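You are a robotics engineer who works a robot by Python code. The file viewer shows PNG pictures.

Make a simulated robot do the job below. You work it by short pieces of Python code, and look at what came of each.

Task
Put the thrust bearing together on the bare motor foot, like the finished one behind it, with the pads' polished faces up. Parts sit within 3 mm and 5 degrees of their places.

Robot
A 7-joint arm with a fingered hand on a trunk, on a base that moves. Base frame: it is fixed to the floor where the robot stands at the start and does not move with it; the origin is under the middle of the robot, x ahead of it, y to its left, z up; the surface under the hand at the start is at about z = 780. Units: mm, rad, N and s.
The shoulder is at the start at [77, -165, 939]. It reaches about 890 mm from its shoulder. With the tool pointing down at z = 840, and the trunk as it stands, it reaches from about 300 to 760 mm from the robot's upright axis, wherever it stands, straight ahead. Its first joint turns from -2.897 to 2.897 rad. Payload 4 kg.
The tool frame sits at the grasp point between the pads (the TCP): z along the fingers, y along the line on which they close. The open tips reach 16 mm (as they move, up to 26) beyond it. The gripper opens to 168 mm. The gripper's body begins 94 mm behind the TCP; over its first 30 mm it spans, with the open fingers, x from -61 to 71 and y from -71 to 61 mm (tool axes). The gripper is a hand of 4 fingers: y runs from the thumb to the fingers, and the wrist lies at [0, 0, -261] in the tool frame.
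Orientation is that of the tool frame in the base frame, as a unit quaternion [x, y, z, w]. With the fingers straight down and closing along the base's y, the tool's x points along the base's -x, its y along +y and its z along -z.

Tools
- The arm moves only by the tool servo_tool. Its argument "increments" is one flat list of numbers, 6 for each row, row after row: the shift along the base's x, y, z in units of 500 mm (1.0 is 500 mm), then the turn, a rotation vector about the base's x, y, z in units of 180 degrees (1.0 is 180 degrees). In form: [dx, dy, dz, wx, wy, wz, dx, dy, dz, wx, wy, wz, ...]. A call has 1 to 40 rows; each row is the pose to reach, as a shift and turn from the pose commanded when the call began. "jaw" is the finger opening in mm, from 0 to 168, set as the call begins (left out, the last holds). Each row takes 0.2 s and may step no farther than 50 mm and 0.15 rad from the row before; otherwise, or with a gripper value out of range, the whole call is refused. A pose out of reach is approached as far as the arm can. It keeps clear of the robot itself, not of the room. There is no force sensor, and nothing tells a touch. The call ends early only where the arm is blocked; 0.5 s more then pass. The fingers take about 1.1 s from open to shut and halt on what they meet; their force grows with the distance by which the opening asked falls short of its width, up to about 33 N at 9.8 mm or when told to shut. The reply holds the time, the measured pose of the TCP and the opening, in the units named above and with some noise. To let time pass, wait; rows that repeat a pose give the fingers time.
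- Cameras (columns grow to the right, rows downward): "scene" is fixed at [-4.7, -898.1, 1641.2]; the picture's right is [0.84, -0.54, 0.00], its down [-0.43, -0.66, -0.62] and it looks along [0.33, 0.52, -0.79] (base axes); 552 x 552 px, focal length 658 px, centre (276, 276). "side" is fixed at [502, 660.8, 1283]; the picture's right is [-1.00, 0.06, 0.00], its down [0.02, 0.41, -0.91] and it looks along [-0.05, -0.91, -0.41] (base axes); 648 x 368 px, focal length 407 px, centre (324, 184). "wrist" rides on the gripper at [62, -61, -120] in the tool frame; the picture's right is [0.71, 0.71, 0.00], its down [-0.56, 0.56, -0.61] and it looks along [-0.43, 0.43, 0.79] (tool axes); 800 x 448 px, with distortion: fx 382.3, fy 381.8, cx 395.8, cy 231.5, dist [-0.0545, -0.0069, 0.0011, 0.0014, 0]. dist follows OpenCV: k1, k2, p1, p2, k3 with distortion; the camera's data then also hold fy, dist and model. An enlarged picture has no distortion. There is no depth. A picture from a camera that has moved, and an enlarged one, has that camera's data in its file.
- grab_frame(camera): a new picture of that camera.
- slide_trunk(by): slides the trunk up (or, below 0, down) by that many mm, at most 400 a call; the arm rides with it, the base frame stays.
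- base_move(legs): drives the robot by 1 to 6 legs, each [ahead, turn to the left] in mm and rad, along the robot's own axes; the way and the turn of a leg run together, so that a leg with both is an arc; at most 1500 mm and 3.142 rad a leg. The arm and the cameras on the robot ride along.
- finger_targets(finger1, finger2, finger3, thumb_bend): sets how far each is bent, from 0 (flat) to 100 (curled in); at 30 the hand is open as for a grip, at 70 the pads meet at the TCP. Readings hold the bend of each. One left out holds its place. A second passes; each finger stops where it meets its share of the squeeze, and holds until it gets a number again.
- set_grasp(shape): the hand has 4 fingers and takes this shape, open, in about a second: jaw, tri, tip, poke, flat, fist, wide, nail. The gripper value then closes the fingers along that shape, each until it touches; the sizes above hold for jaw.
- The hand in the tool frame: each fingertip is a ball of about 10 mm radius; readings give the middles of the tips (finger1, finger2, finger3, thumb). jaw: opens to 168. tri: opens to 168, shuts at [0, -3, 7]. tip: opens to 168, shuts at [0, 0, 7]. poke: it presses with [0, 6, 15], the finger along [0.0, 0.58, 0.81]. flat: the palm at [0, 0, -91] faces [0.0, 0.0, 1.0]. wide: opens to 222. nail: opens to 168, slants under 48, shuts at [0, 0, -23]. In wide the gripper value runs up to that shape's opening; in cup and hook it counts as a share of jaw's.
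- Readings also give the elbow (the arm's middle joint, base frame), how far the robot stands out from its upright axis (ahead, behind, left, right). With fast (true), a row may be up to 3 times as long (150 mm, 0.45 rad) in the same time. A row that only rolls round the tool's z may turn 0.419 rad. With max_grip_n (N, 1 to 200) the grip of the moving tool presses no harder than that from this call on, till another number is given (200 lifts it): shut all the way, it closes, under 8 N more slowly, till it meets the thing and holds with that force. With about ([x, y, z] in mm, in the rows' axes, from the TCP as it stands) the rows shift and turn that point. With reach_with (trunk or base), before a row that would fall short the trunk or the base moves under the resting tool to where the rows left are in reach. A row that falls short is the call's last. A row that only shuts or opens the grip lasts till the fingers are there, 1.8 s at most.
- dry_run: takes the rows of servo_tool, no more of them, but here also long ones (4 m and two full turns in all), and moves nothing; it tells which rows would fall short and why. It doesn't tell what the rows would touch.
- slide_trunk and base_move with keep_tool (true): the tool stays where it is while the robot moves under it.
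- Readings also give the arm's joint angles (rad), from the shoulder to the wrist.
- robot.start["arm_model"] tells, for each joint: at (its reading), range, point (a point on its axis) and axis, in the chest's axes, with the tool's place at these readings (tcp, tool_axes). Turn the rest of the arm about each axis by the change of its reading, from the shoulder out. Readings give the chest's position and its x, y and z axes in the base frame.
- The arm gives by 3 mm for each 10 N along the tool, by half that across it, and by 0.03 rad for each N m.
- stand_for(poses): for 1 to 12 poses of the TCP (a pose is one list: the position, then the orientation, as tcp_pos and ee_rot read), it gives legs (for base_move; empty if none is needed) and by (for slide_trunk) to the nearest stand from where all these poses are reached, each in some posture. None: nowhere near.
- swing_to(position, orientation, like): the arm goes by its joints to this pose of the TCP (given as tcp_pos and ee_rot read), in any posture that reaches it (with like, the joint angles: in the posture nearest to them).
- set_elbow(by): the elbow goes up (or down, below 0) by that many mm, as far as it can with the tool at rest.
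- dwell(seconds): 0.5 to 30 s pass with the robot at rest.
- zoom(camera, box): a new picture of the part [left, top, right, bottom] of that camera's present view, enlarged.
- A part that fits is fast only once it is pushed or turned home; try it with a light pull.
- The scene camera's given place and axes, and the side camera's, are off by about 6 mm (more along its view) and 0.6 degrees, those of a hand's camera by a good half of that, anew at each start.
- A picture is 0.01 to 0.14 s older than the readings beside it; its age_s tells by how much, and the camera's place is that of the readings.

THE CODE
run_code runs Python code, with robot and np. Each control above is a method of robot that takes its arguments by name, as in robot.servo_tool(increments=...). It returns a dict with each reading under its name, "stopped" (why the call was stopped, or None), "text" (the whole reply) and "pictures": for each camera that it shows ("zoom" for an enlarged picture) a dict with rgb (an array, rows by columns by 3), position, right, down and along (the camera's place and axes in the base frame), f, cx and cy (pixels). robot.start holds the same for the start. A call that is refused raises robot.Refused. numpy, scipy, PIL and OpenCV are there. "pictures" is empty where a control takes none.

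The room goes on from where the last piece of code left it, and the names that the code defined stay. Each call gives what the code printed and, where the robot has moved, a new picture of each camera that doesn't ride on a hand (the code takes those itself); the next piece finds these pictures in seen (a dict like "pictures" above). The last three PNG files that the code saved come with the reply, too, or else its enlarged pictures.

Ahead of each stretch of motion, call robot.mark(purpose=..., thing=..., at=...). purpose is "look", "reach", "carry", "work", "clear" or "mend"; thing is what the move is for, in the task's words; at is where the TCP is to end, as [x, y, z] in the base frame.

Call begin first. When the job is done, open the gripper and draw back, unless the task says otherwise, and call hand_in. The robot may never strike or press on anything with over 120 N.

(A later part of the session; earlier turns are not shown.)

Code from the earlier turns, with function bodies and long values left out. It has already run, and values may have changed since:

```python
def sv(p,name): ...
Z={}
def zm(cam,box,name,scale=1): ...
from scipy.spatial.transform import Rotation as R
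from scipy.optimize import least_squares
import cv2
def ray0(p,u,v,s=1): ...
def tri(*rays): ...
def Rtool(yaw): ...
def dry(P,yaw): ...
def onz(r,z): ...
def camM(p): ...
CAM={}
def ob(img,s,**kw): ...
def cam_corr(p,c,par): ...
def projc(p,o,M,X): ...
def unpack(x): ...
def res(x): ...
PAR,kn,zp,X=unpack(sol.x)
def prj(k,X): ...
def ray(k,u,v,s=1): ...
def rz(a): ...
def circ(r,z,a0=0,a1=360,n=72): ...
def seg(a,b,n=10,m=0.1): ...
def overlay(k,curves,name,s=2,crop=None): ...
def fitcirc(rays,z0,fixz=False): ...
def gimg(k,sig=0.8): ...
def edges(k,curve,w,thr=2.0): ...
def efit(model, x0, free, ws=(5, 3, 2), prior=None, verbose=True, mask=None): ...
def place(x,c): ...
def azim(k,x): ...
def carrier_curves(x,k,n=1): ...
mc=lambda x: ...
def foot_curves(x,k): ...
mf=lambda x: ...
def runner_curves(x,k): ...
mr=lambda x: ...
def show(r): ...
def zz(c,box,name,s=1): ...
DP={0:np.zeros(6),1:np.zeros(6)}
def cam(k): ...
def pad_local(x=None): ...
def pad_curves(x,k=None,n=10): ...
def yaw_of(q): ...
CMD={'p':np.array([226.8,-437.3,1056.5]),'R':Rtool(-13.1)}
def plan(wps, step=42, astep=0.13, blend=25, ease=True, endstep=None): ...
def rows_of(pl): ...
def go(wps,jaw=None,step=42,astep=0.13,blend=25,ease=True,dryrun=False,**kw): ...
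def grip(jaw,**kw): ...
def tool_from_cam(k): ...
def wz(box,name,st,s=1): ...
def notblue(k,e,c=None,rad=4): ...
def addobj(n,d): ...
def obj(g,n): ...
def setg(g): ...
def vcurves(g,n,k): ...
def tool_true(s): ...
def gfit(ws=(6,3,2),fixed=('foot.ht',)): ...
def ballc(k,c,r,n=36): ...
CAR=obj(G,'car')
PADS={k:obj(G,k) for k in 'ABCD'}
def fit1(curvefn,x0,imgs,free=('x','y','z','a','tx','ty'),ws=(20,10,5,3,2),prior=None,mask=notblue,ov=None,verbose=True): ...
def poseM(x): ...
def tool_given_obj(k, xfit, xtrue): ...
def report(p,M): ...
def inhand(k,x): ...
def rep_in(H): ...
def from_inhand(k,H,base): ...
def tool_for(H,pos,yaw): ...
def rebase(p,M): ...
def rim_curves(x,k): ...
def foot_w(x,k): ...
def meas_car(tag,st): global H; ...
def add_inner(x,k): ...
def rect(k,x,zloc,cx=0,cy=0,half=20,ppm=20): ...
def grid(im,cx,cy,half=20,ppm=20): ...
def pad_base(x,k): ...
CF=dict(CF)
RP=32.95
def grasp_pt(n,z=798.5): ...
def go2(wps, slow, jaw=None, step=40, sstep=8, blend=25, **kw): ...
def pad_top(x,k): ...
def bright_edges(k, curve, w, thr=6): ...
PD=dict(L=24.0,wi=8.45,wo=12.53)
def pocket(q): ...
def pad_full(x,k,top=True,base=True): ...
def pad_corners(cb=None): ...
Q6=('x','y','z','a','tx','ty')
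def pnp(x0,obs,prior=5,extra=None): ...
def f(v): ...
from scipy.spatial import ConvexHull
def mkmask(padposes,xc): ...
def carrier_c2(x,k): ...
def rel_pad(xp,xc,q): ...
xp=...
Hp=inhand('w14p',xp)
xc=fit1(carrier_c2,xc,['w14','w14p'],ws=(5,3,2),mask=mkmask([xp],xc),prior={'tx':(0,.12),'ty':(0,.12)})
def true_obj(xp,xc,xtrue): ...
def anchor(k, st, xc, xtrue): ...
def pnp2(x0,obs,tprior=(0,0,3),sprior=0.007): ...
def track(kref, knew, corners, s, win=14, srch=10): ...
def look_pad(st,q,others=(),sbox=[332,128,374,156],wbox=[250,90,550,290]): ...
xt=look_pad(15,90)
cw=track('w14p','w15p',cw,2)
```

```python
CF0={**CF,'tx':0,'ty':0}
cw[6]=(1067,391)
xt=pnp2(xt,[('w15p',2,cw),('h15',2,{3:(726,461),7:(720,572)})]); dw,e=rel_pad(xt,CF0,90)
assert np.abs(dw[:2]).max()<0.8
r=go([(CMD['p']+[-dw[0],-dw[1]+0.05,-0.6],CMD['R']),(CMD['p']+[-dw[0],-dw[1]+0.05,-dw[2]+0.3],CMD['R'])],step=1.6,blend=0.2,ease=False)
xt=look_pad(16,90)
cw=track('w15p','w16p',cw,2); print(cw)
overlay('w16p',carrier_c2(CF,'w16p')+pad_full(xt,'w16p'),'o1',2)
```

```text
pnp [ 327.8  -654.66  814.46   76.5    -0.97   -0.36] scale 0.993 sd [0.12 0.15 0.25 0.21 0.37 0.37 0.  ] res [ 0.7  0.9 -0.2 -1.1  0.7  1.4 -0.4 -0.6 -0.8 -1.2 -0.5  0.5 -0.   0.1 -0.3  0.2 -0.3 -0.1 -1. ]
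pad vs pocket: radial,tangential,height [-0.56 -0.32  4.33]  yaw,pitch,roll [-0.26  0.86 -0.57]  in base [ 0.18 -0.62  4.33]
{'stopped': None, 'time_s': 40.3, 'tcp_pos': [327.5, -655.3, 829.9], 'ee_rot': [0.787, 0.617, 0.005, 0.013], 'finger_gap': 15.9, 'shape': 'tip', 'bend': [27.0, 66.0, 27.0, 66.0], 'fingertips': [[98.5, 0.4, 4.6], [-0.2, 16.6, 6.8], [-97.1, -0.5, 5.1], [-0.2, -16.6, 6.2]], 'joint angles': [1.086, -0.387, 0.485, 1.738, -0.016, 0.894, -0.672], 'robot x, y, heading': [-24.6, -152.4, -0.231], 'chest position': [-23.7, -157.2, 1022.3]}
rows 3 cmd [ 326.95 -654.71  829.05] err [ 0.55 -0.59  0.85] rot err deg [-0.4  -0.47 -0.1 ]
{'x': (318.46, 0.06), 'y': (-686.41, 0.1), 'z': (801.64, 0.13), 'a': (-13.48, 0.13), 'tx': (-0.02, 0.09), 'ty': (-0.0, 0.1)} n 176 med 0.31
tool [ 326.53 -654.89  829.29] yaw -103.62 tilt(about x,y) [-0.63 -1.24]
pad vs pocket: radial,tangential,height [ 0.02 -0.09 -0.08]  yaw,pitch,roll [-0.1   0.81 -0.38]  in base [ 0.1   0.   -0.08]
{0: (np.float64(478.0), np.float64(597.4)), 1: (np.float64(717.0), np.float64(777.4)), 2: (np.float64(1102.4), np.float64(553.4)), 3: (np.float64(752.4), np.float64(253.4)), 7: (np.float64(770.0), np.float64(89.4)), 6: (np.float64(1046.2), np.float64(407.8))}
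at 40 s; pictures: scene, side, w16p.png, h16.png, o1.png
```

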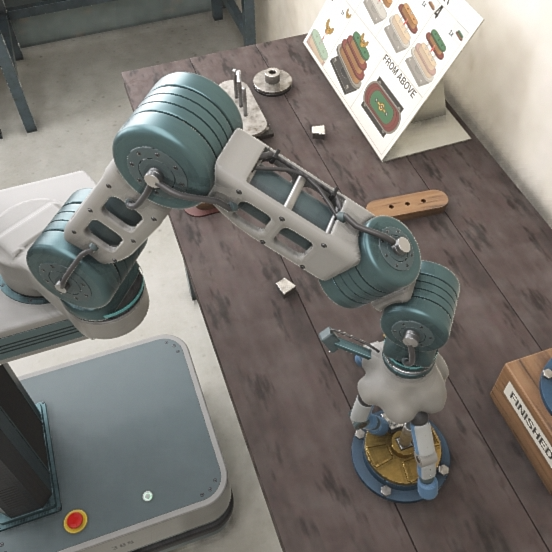

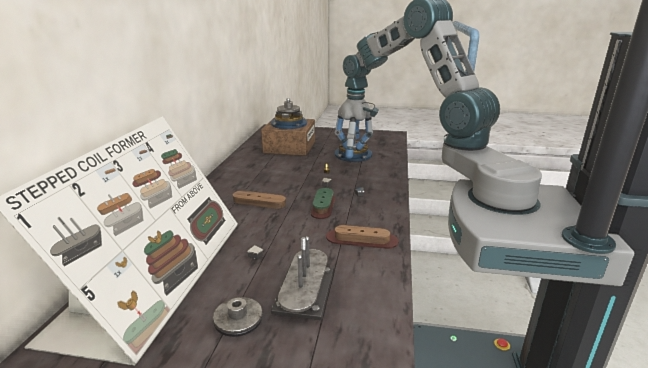

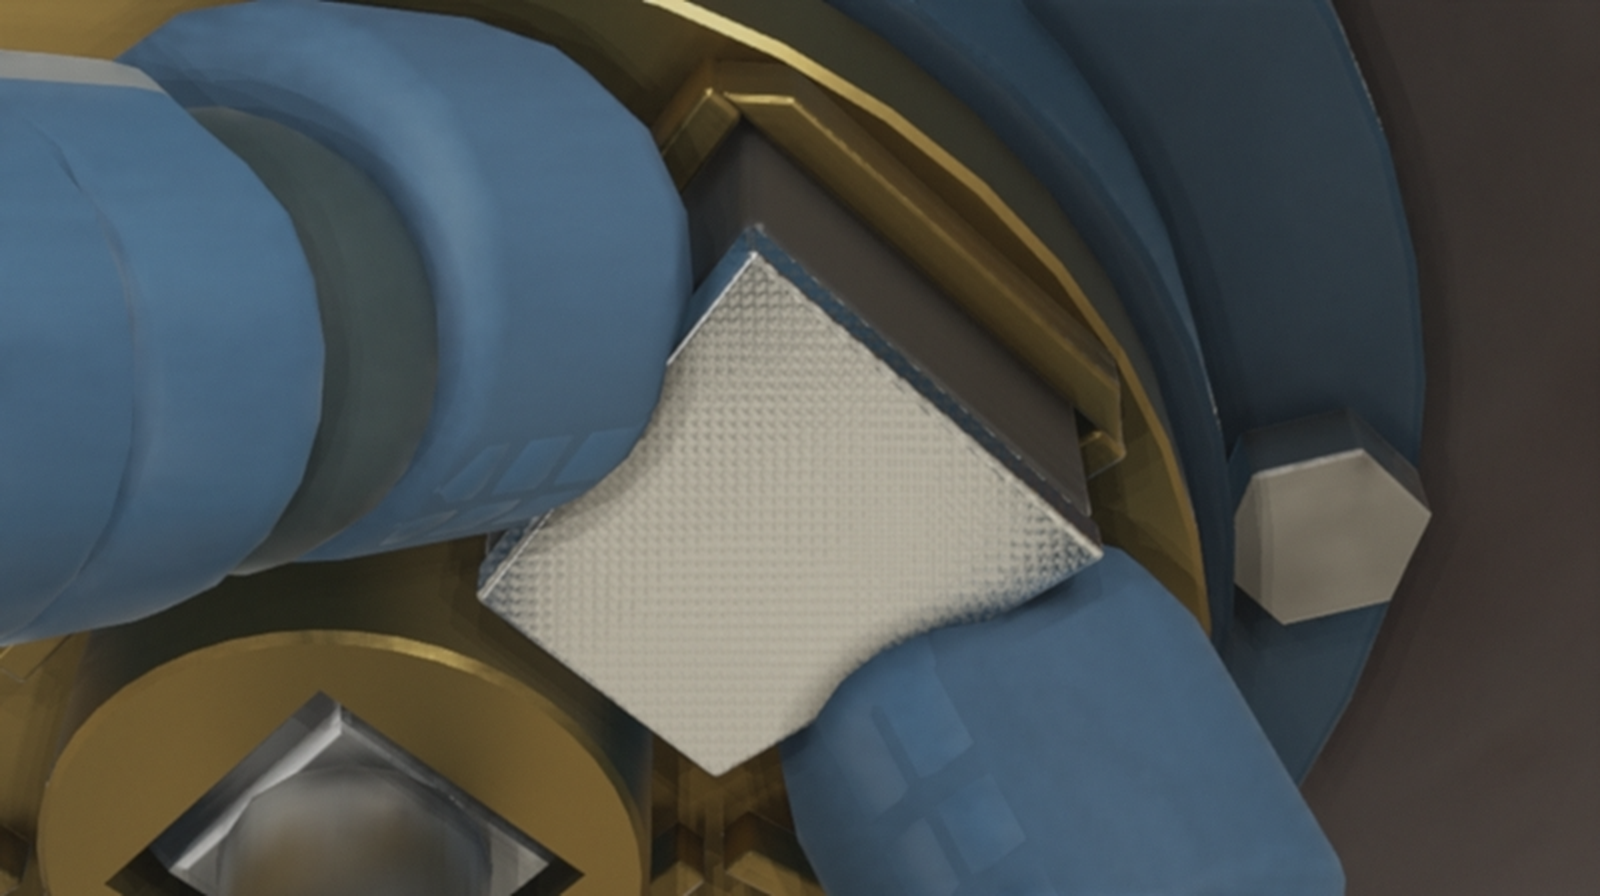

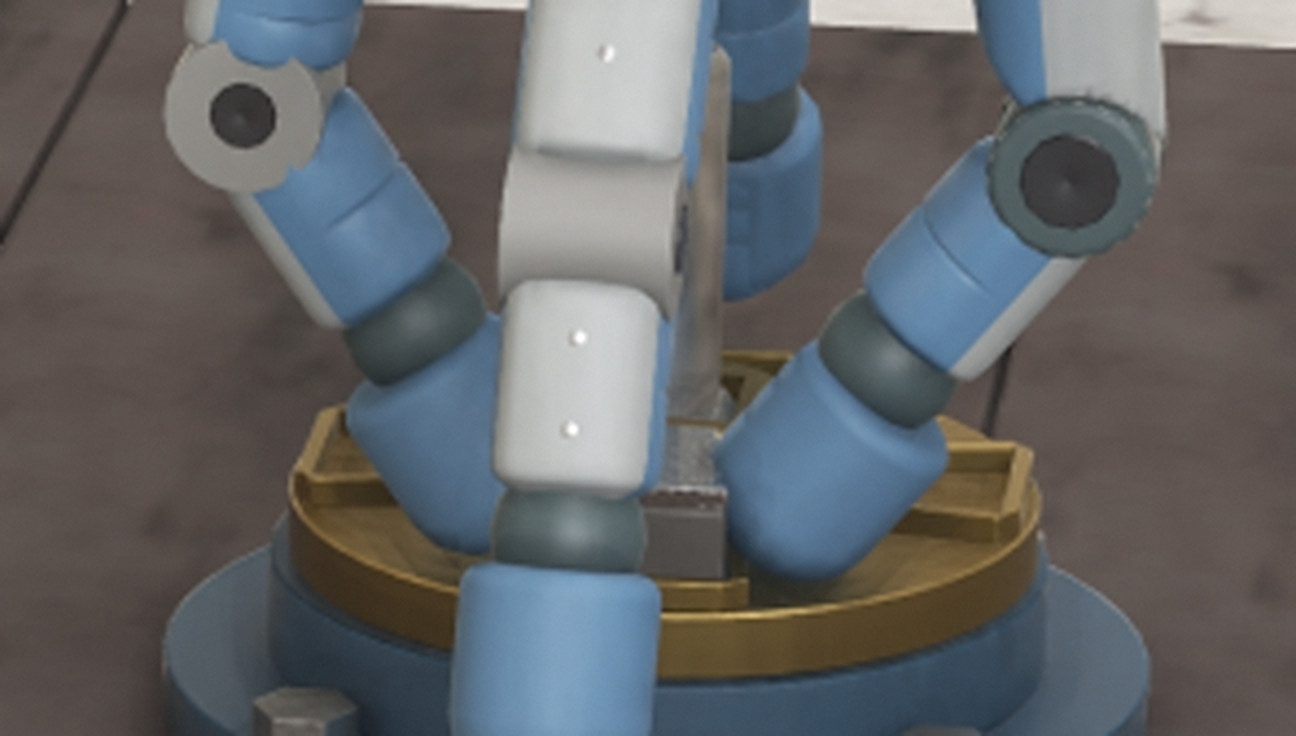

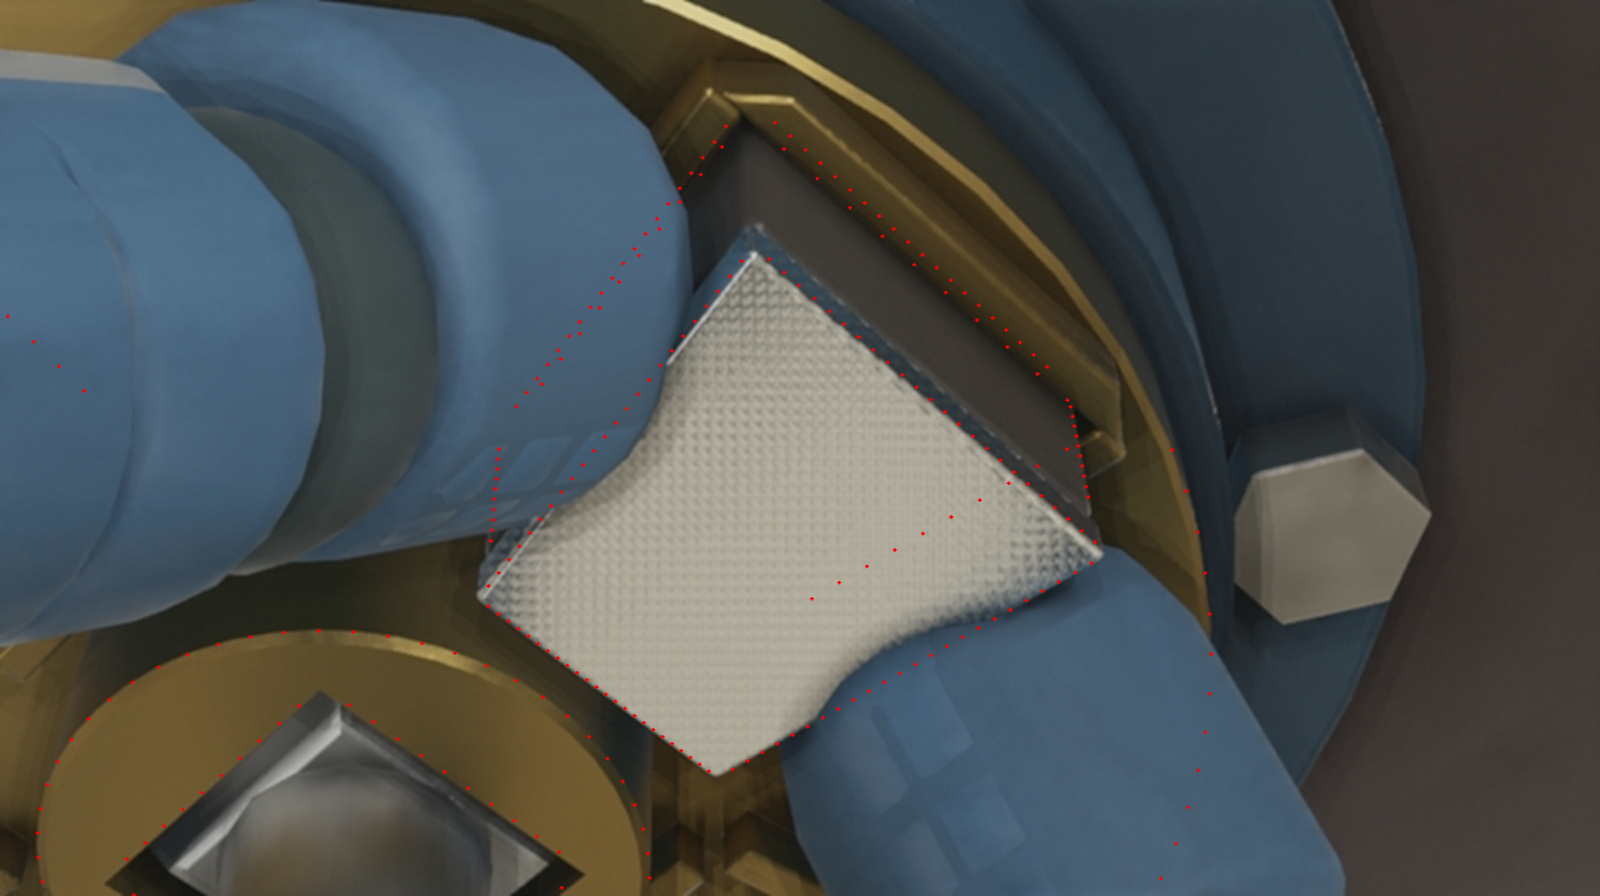

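```python
robot.mark(purpose='clear',thing='first pad',at=[327,-655,898])
r=grip(38)
g=grasp_pt('A',798.7); psi=PADS['A']['a']
robot.mark(purpose='reach',thing='second pad',at=list(map(float,g)))
CMD['p']=CMD['p']+[0,0,-0.5]
R0=CMD['R']
r=go2([(CMD['p']+[0,0,20],R0),(CMD['p']+[0,0,72],R0),([335,-520,900],Rtool(-94)),(g+[0,0,60],Rtool(psi)),(g+[0,0,20],Rtool(psi))],g,blend=22)
wz([300,140,500,290],'w17',17,1.5)
x=fit1(pad_top,{**PADS['A'],**PD},['w17'],free=('x','y','z','a'),ws=(25,12,4,2),ov='o1')
Hp=inhand('w17',x); rep_in(Hp); p,M=tool_given_obj('w17',x,PADS['A']); report(p,M); print('want',g)
zz('scene',[365,400,445,490],'cc',1.5)
```

```text
{'stopped': None, 'time_s': 41.7, 'tcp_pos': [325.9, -655.0, 829.0], 'ee_rot': [0.787, 0.617, 0.004, 0.012], 'finger_gap': 38.5, 'shape': 'tip', 'bend': [5.0, 61.0, 5.0, 60.0], 'fingertips': [[123.2, -0.4, -12.6], [0.6, 29.5, 7.3], [-123.1, 0.1, -12.1], [-0.4, -28.2, 6.6]], 'joint angles': [1.086, -0.387, 0.487, 1.738, -0.016, 0.892, -0.672], 'robot x, y, heading': [-24.6, -152.4, -0.23], 'chest position': [-23.8, -157.0, 1022.3]}
{'stopped': None, 'time_s': 45.2, 'tcp_pos': [341.8, -366.2, 799.8], 'ee_rot': [0.671, 0.741, -0.001, 0.0], 'finger_gap': 38.5, 'shape': 'tip', 'bend': [4.0, 61.0, 5.0, 60.0], 'fingertips': [[124.7, 0.2, -13.0], [0.6, 29.5, 7.3], [-124.0, -0.5, -11.5], [-0.4, -28.2, 6.6]], 'joint angles': [1.045, -1.127, 0.127, 2.412, -0.002, 0.604, -0.243], 'robot x, y, heading': [-24.6, -152.4, -0.23], 'chest position': [-24.0, -157.0, 1022.2]}
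rows 15 cmd [ 341.75 -365.92  798.7 ] err [ 0.05 -0.28  1.1 ] rot err deg [-0.17  0.09  0.1 ]
{'x': (341.91, 0.14), 'y': (-367.15, 0.11), 'z': (779.54, 0.24), 'a': (-84.86, 0.21)} n 96 med 0.26
in hand (upright axes): pos [  1.29   0.81 -20.5 ] euler zyx [-0.34 -0.17  0.07]
tool [ 340.92 -365.58  799.82] yaw -84.08 tilt(about x,y) [0.17 0.09]
want [ 341.75 -365.92  798.7 ]
at 45 s; pictures: scene, side, w17.png, o1.png, cc.png
```

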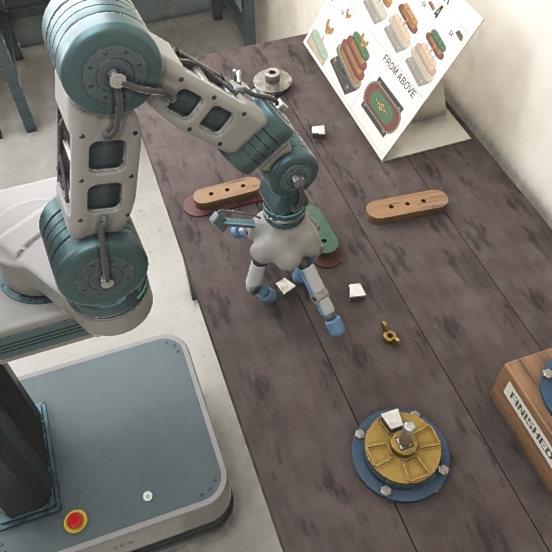

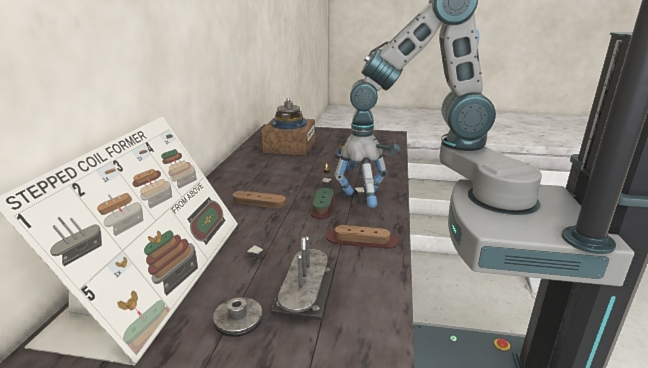

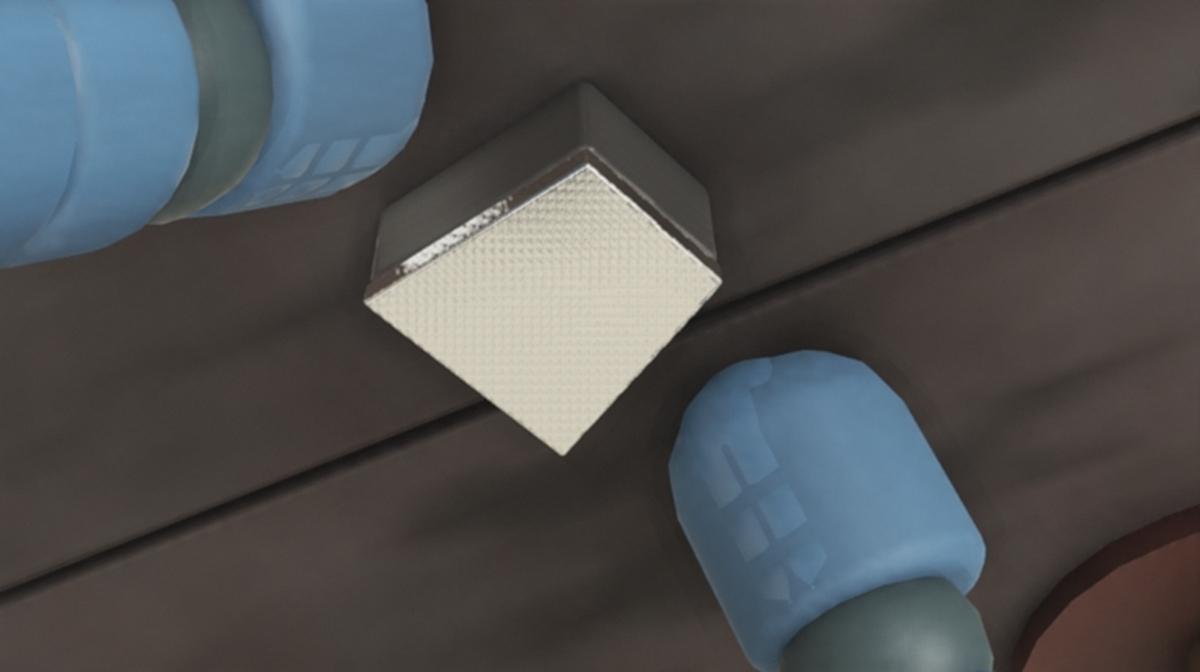

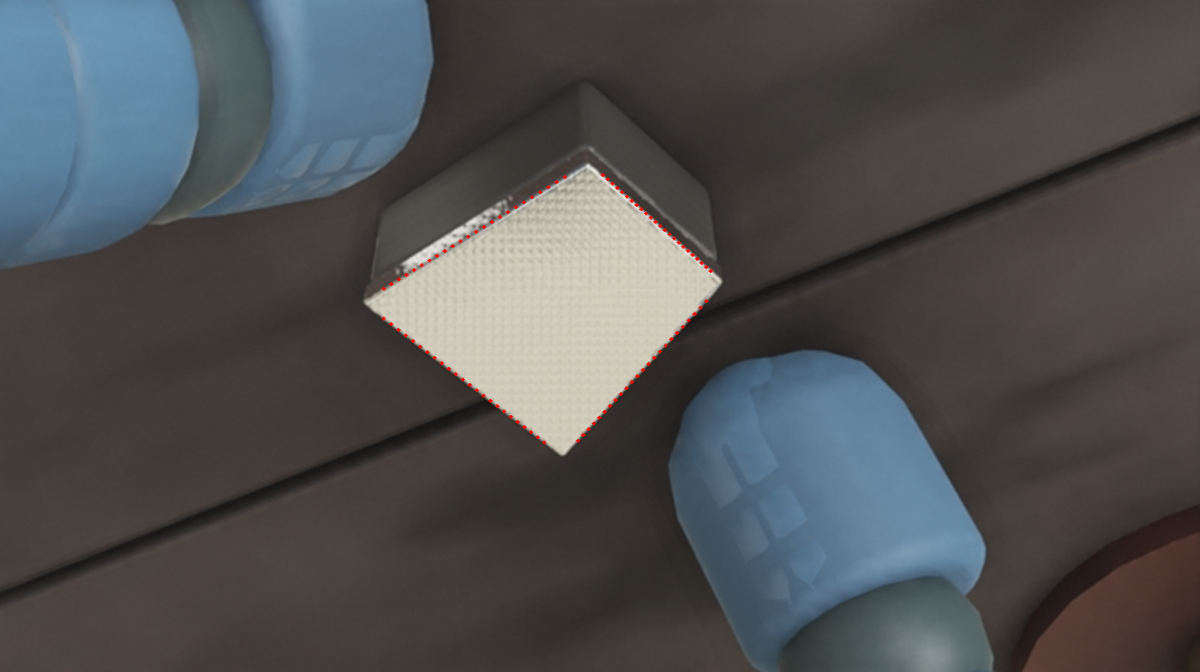

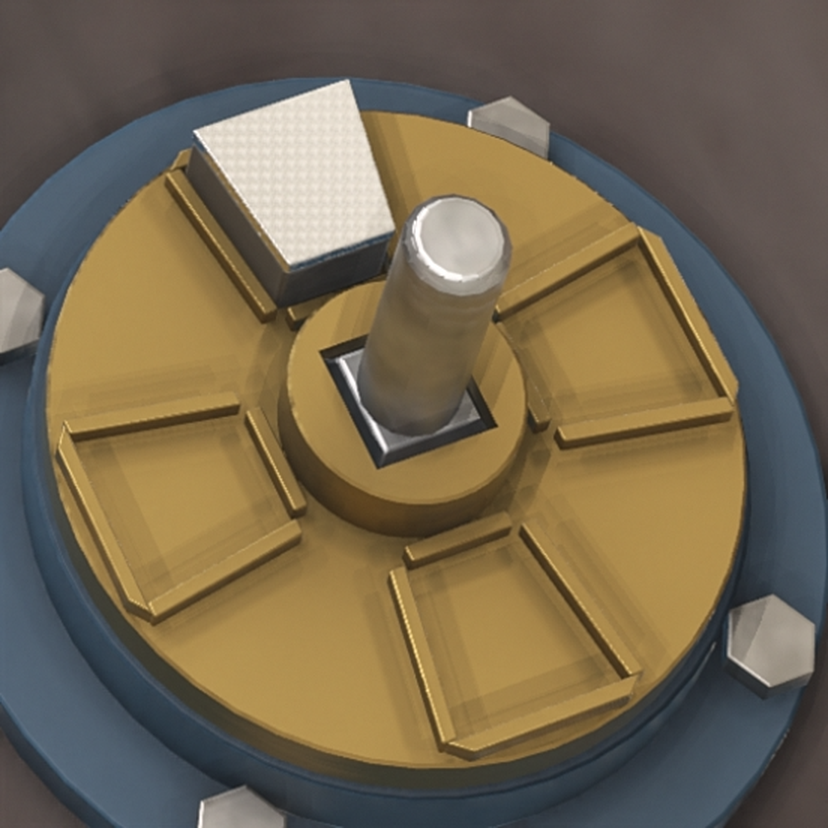

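```python
zz('side',[332,128,374,156],'cs',2)
pk,pa=pocket(90)
P1=fit1(pad_top,{**PD,'x':pk[0],'y':pk[1],'z':pk[2],'a':pa},['cc','cs'],free=('x','y','z','a'),ws=(5,3,2),mask=None); rel_pad(P1,CF0,90)
fit1(carrier_c2,CF,['cc','cs'],free=('x','y','z','a'),ws=(3,2),mask=None)
r=go([(CMD['p']+[0.6,-0.2,-1.2],CMD['R'])],jaw=0,max_grip_n=10)
Fq=R.from_quat([0,1,0,0]).as_matrix()
def Hnom(yaw,pos): return (Fq@rz(yaw),Fq@np.array(pos,float))
Hp=Hnom(-0.3,[1.3,0.3,-19.2])
pk,pa=pocket(-90); CMD['p']=CMD['p']+[0,0,1.0]
pt,Rt=tool_for(Hp,pk+[0,0,7.2],pa); print(pt,yaw_of(Rt.as_quat()))
robot.mark(purpose='carry',thing='second pad',at=list(map(float,pk+[0,0,19])))
def go3(lift,wps,slow,jaw=None,step=38,sstep=7,blend=25,**kw):
    # slow first lift, fast middle, slow last stretch: one call
    p0=CMD['p'].copy(); pre=[(p0+[0,0,h],np.zeros(3)) for h in lift]
    CMD['p']=pre[-1][0].copy(); pl=pre+plan(wps,step,0.14,blend,True); CMD['p']=p0
    a=pl[-1][0]; b=np.array(slow,float); n=int(np.ceil(np.linalg.norm(b-a)/sstep))
    for t in (1-(1-np.arange(1,n+1)/n)**1.4): pl.append((a+(b-a)*t,pl[-1][1]))
    if jaw is not None: kw['jaw']=jaw
    r=robot.servo_tool(increments=rows_of(pl),**kw)
    CMD['p']=pl[-1][0].copy(); CMD['R']=R.from_rotvec(pl[-1][1])*CMD['R']
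    show(r); print('rows',len(pl),'cmd',CMD['p'],'err',np.array(r['tcp_pos'])-CMD['p'],'rot err deg',np.degrees((R.from_quat(r['ee_rot'])*CMD['R'].inv()).as_rotvec()))
    if r['stopped'] or 'short' in r['text']: print(r['text'])
    return r
R0=CMD['R']
r=go3([1,4,11],[(CMD['p']+[0,0,45],R0),([333,-500,906],Rtool(-92)),([pt[0],pt[1],906],Rt),(pt+[0,0,20],Rt)],pt,blend=18)
xt=look_pad(18,-90,others=[P1],wbox=[270,130,590,330])
overlay('w18',carrier_c2(CF,'w18')+pad_full(xt,'w18'),'o1',2)
```

```text
{'x': (328.41, 0.72), 'y': (-652.8, 0.54), 'z': (808.31, 1.77), 'a': (76.6, 0.25)} n 96 med 0.02
pad vs pocket: radial,tangential,height [ 1.39 -0.49 -1.82]  yaw,pitch,roll [-0.17  0.   -0.  ]  in base [ 0.79  1.24 -1.82]
{'x': (320.02, 0.05), 'y': (-686.15, 0.04), 'z': (801.83, 0.08), 'a': (-13.2, 0.07)} n 307 med 0.44
{'stopped': None, 'time_s': 45.8, 'tcp_pos': [342.3, -367.0, 800.3], 'ee_rot': [0.671, 0.741, 0.0, 0.0], 'finger_gap': 24.6, 'shape': 'tip', 'bend': [4.0, 65.0, 5.0, 64.0], 'fingertips': [[124.7, 0.2, -13.0], [-1.0, 19.6, 6.4], [-124.0, -0.5, -11.5], [-0.1, -22.6, 5.7]], 'joint angles': [1.045, -1.126, 0.133, 2.412, -0.002, 0.597, -0.244], 'robot x, y, heading': [-24.6, -152.4, -0.231], 'chest position': [-23.8, -156.9, 1022.2]}
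rows 1 cmd [ 342.35 -366.12  797.5 ] err [-0.05 -0.88  2.8 ] rot err deg [-0.08  0.01  0.1 ]
[ 312.53 -716.85  836.53] -102.93550629785778
{'stopped': None, 'time_s': 50.4, 'tcp_pos': [312.3, -718.0, 837.3], 'ee_rot': [0.78, 0.626, 0.0, 0.002], 'finger_gap': 18.7, 'shape': 'tip', 'bend': [21.0, 67.0, 26.0, 65.0], 'fingertips': [[105.3, 0.0, 1.9], [-0.1, 15.6, 6.7], [-98.7, -0.3, 4.7], [0.7, -19.0, 6.0]], 'joint angles': [1.265, -0.524, 0.689, 1.375, -0.003, 1.073, -0.745], 'robot x, y, heading': [-24.6, -152.4, -0.23], 'chest position': [-22.7, -155.1, 1022.1]}
rows 20 cmd [ 312.53 -716.85  836.53] err [-0.23 -1.15  0.77] rot err deg [-0.18 -0.14  0.43]
{'x': (319.56, 0.19), 'y': (-687.4, 0.13), 'z': (798.33, 0.3), 'a': (-12.82, 0.15), 'tx': (-0.04, 0.24), 'ty': (-1.1, 0.22)} n 81 med 0.28
tool [ 311.33 -716.33  839.47] yaw -103.0 tilt(about x,y) [-0.06  0.92]
pad vs pocket: radial,tangential,height [-0.15 -1.58 10.14]  yaw,pitch,roll [-0.06 -0.27 -0.88]  in base [-1.5   0.5  10.14]
at 50 s; pictures: scene, side, w18p.png, h18.png, o1.png
```

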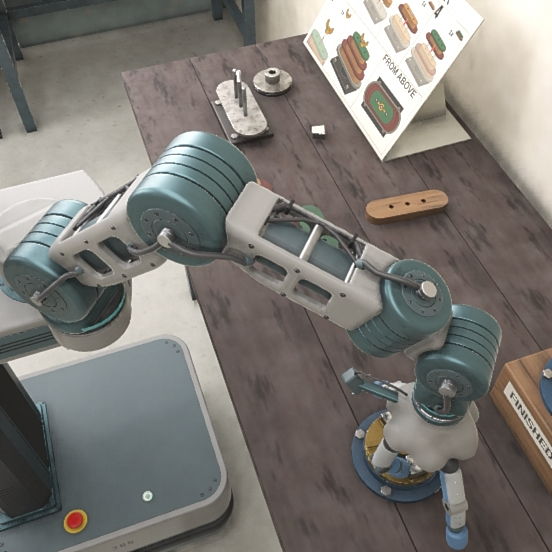

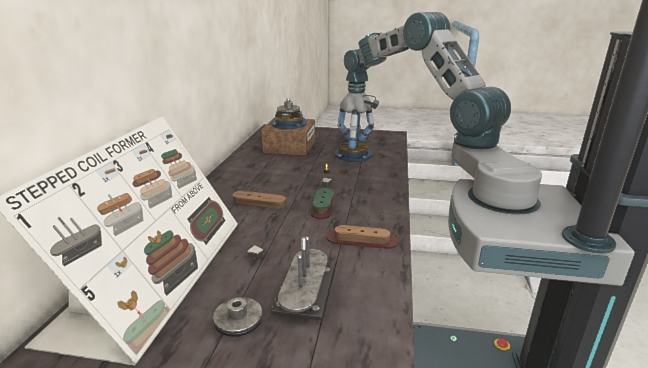

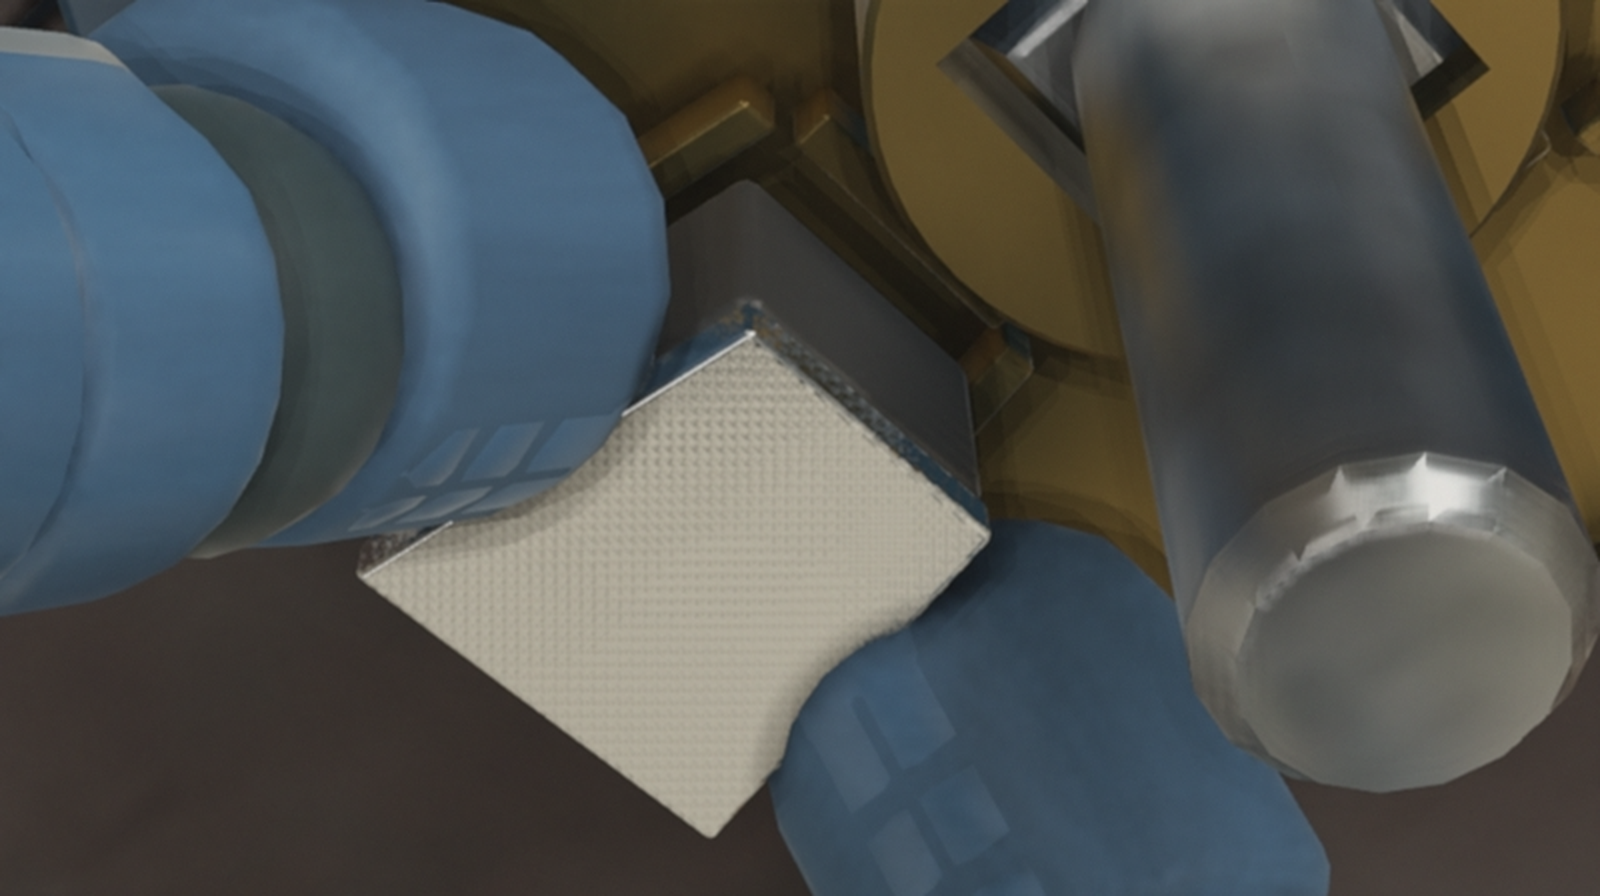

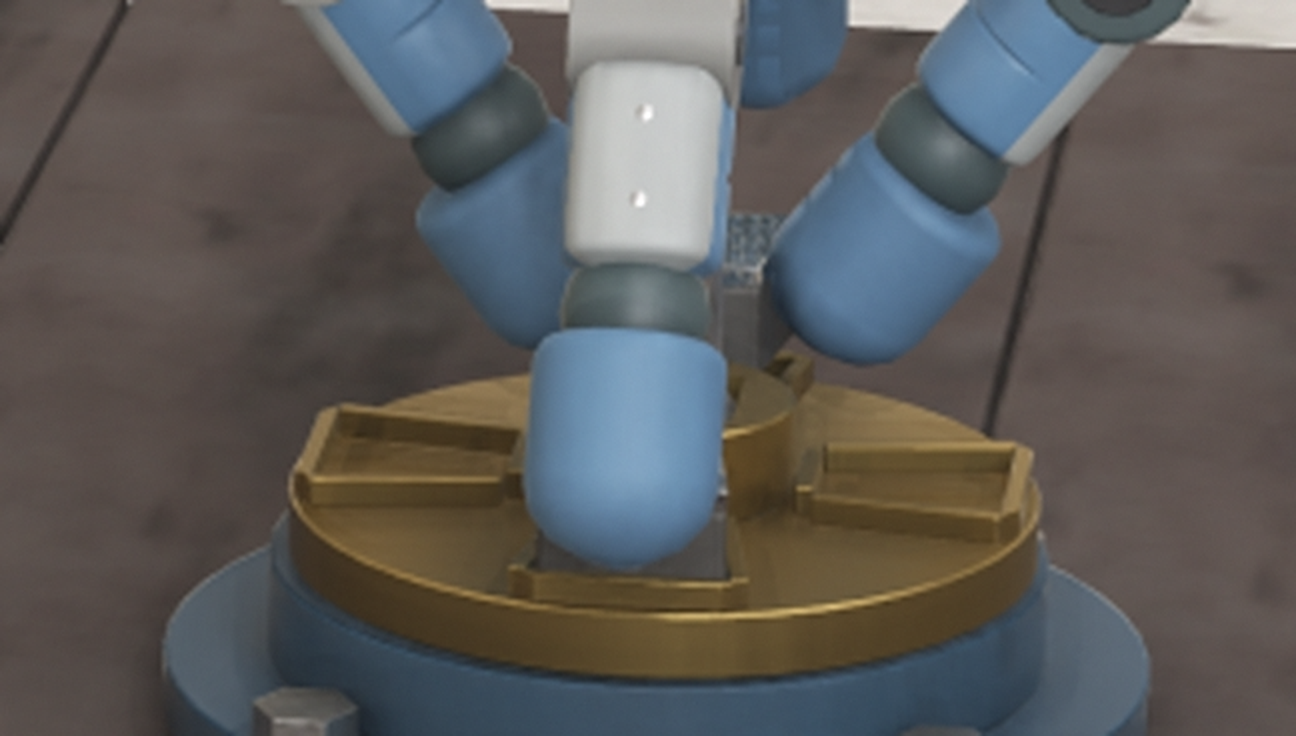

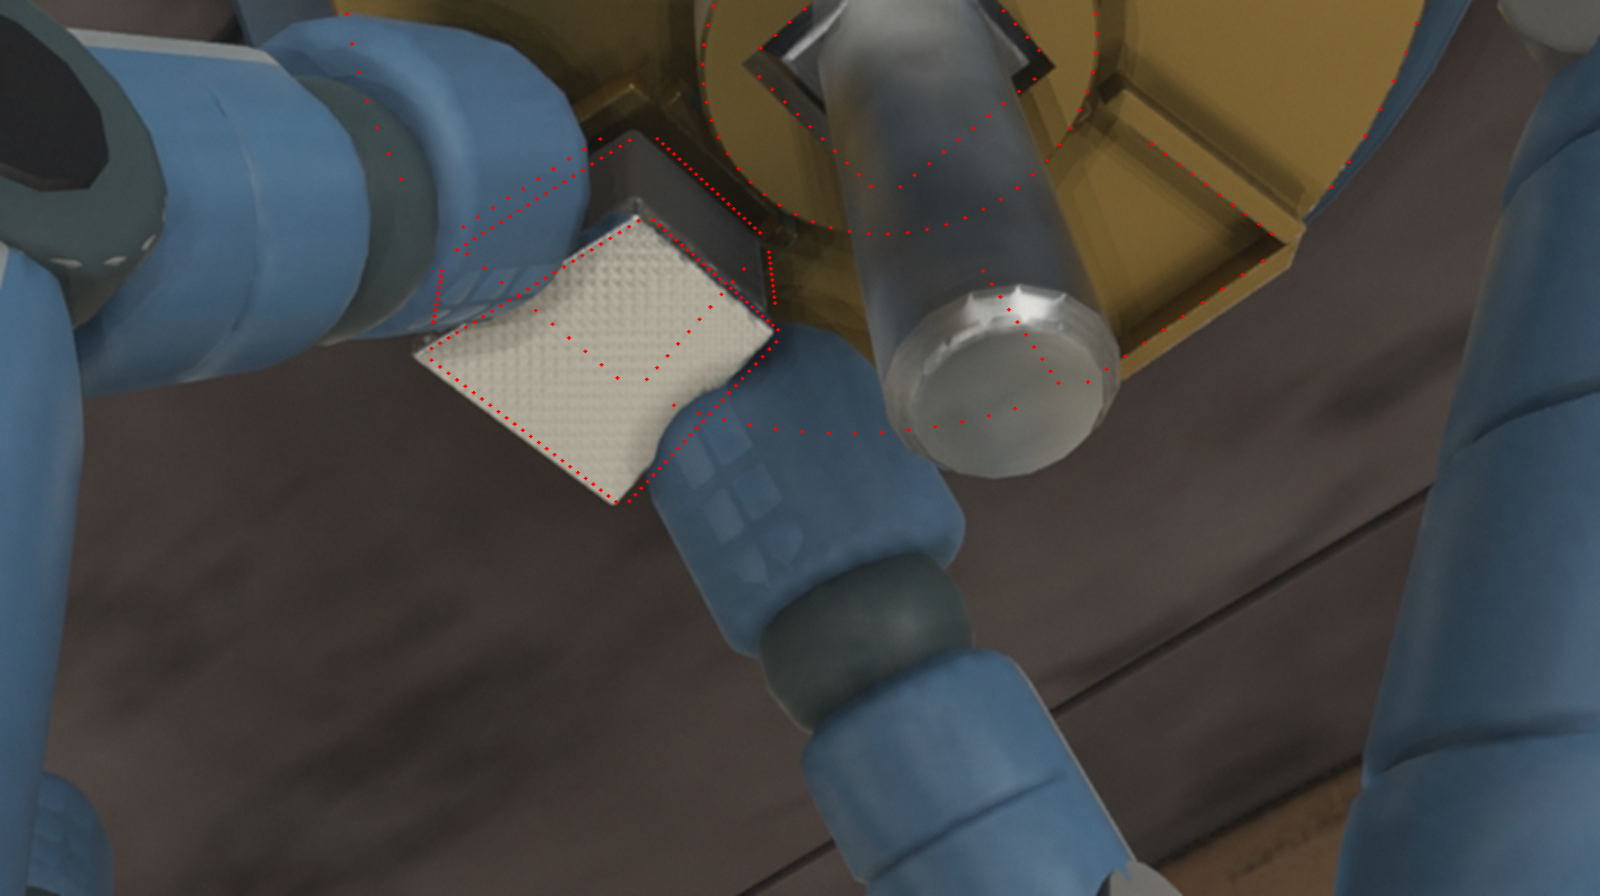

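```python
DP.pop(18,None)
cw={0:(991,537),1:(752,333),2:(361,576),3:(711,838),5:(748,180),4:(968,370)}
xp=pnp(from_inhand('w18p',Hp,PD),[('w18p',2,cw)]); Hp=inhand('w18p',xp); rep_in(Hp)
P1={**PD,'x':pocket(90)[0][0],'y':pocket(90)[0][1],'z':pocket(90)[0][2],'a':pocket(90)[1],'tx':0,'ty':0}
def look_pad(st,q,others=(),sbox=[332,128,374,156],wbox=[250,90,550,290],pre=None):
    DP.pop(st,None)
    k=f'w{st}'; wz(wbox,k,st); wz([320,135,480,250],k+'p',st,2); zz('side',sbox,f'h{st}',2)
    xp=from_inhand(k,Hp,PD); x0=dict(CF)
    xc=fit1(carrier_c2,x0,[k,k+'p'],free=('x','y','z'),ws=(22,12,6),mask=mkmask([xp]+list(others),x0),verbose=False)
    xc=fit1(carrier_c2,xc,[k,k+'p'],ws=(5,3,2),mask=mkmask([xp]+list(others),xc),prior={'tx':(0,.12),'ty':(0,.12)})
    xt=true_obj(xp,xc,CF); report(*tool_given_obj(k,xc,CF)); anchor(k,st,xc,CF)
    dw,e=rel_pad(xt,CF0,q)
    overlay(k,carrier_c2(CF,k)+pad_full(xt,k),'o1',2)
    return xt
xt=look_pad(18,-90,others=[P1],wbox=[280,20,620,225])
zz('side',[346,136,364,152],'h18b',2)
overlay('h18b',[place(xt,pad_corners())]+carrier_curves(CF,'h18b')[5:],'o2',2)
```

```text
pnp [ 309.1  -718.7   817.42 -102.62    0.99    0.85] sd [0.19 0.27 0.4  0.23 0.39 0.38] max 1.43
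in hand (upright axes): pos [  1.27  -1.01 -18.37] euler zyx [-0.03  0.85 -1.25]
{'x': (317.75, 0.12), 'y': (-686.52, 0.08), 'z': (800.99, 0.18), 'a': (-13.39, 0.08), 'tx': (-0.03, 0.14), 'ty': (0.48, 0.24)} n 159 med 0.34
tool [ 312.42 -717.28  836.57] yaw -102.43 tilt(about x,y) [-0.08 -0.67]
pad vs pocket: radial,tangential,height [ 0.4  -1.09  8.06]  yaw,pitch,roll [ 0.76  0.91 -0.59]  in base [-1.15 -0.14  8.06]
at 50 s; pictures: o1.png, h18b.png, o2.png
```

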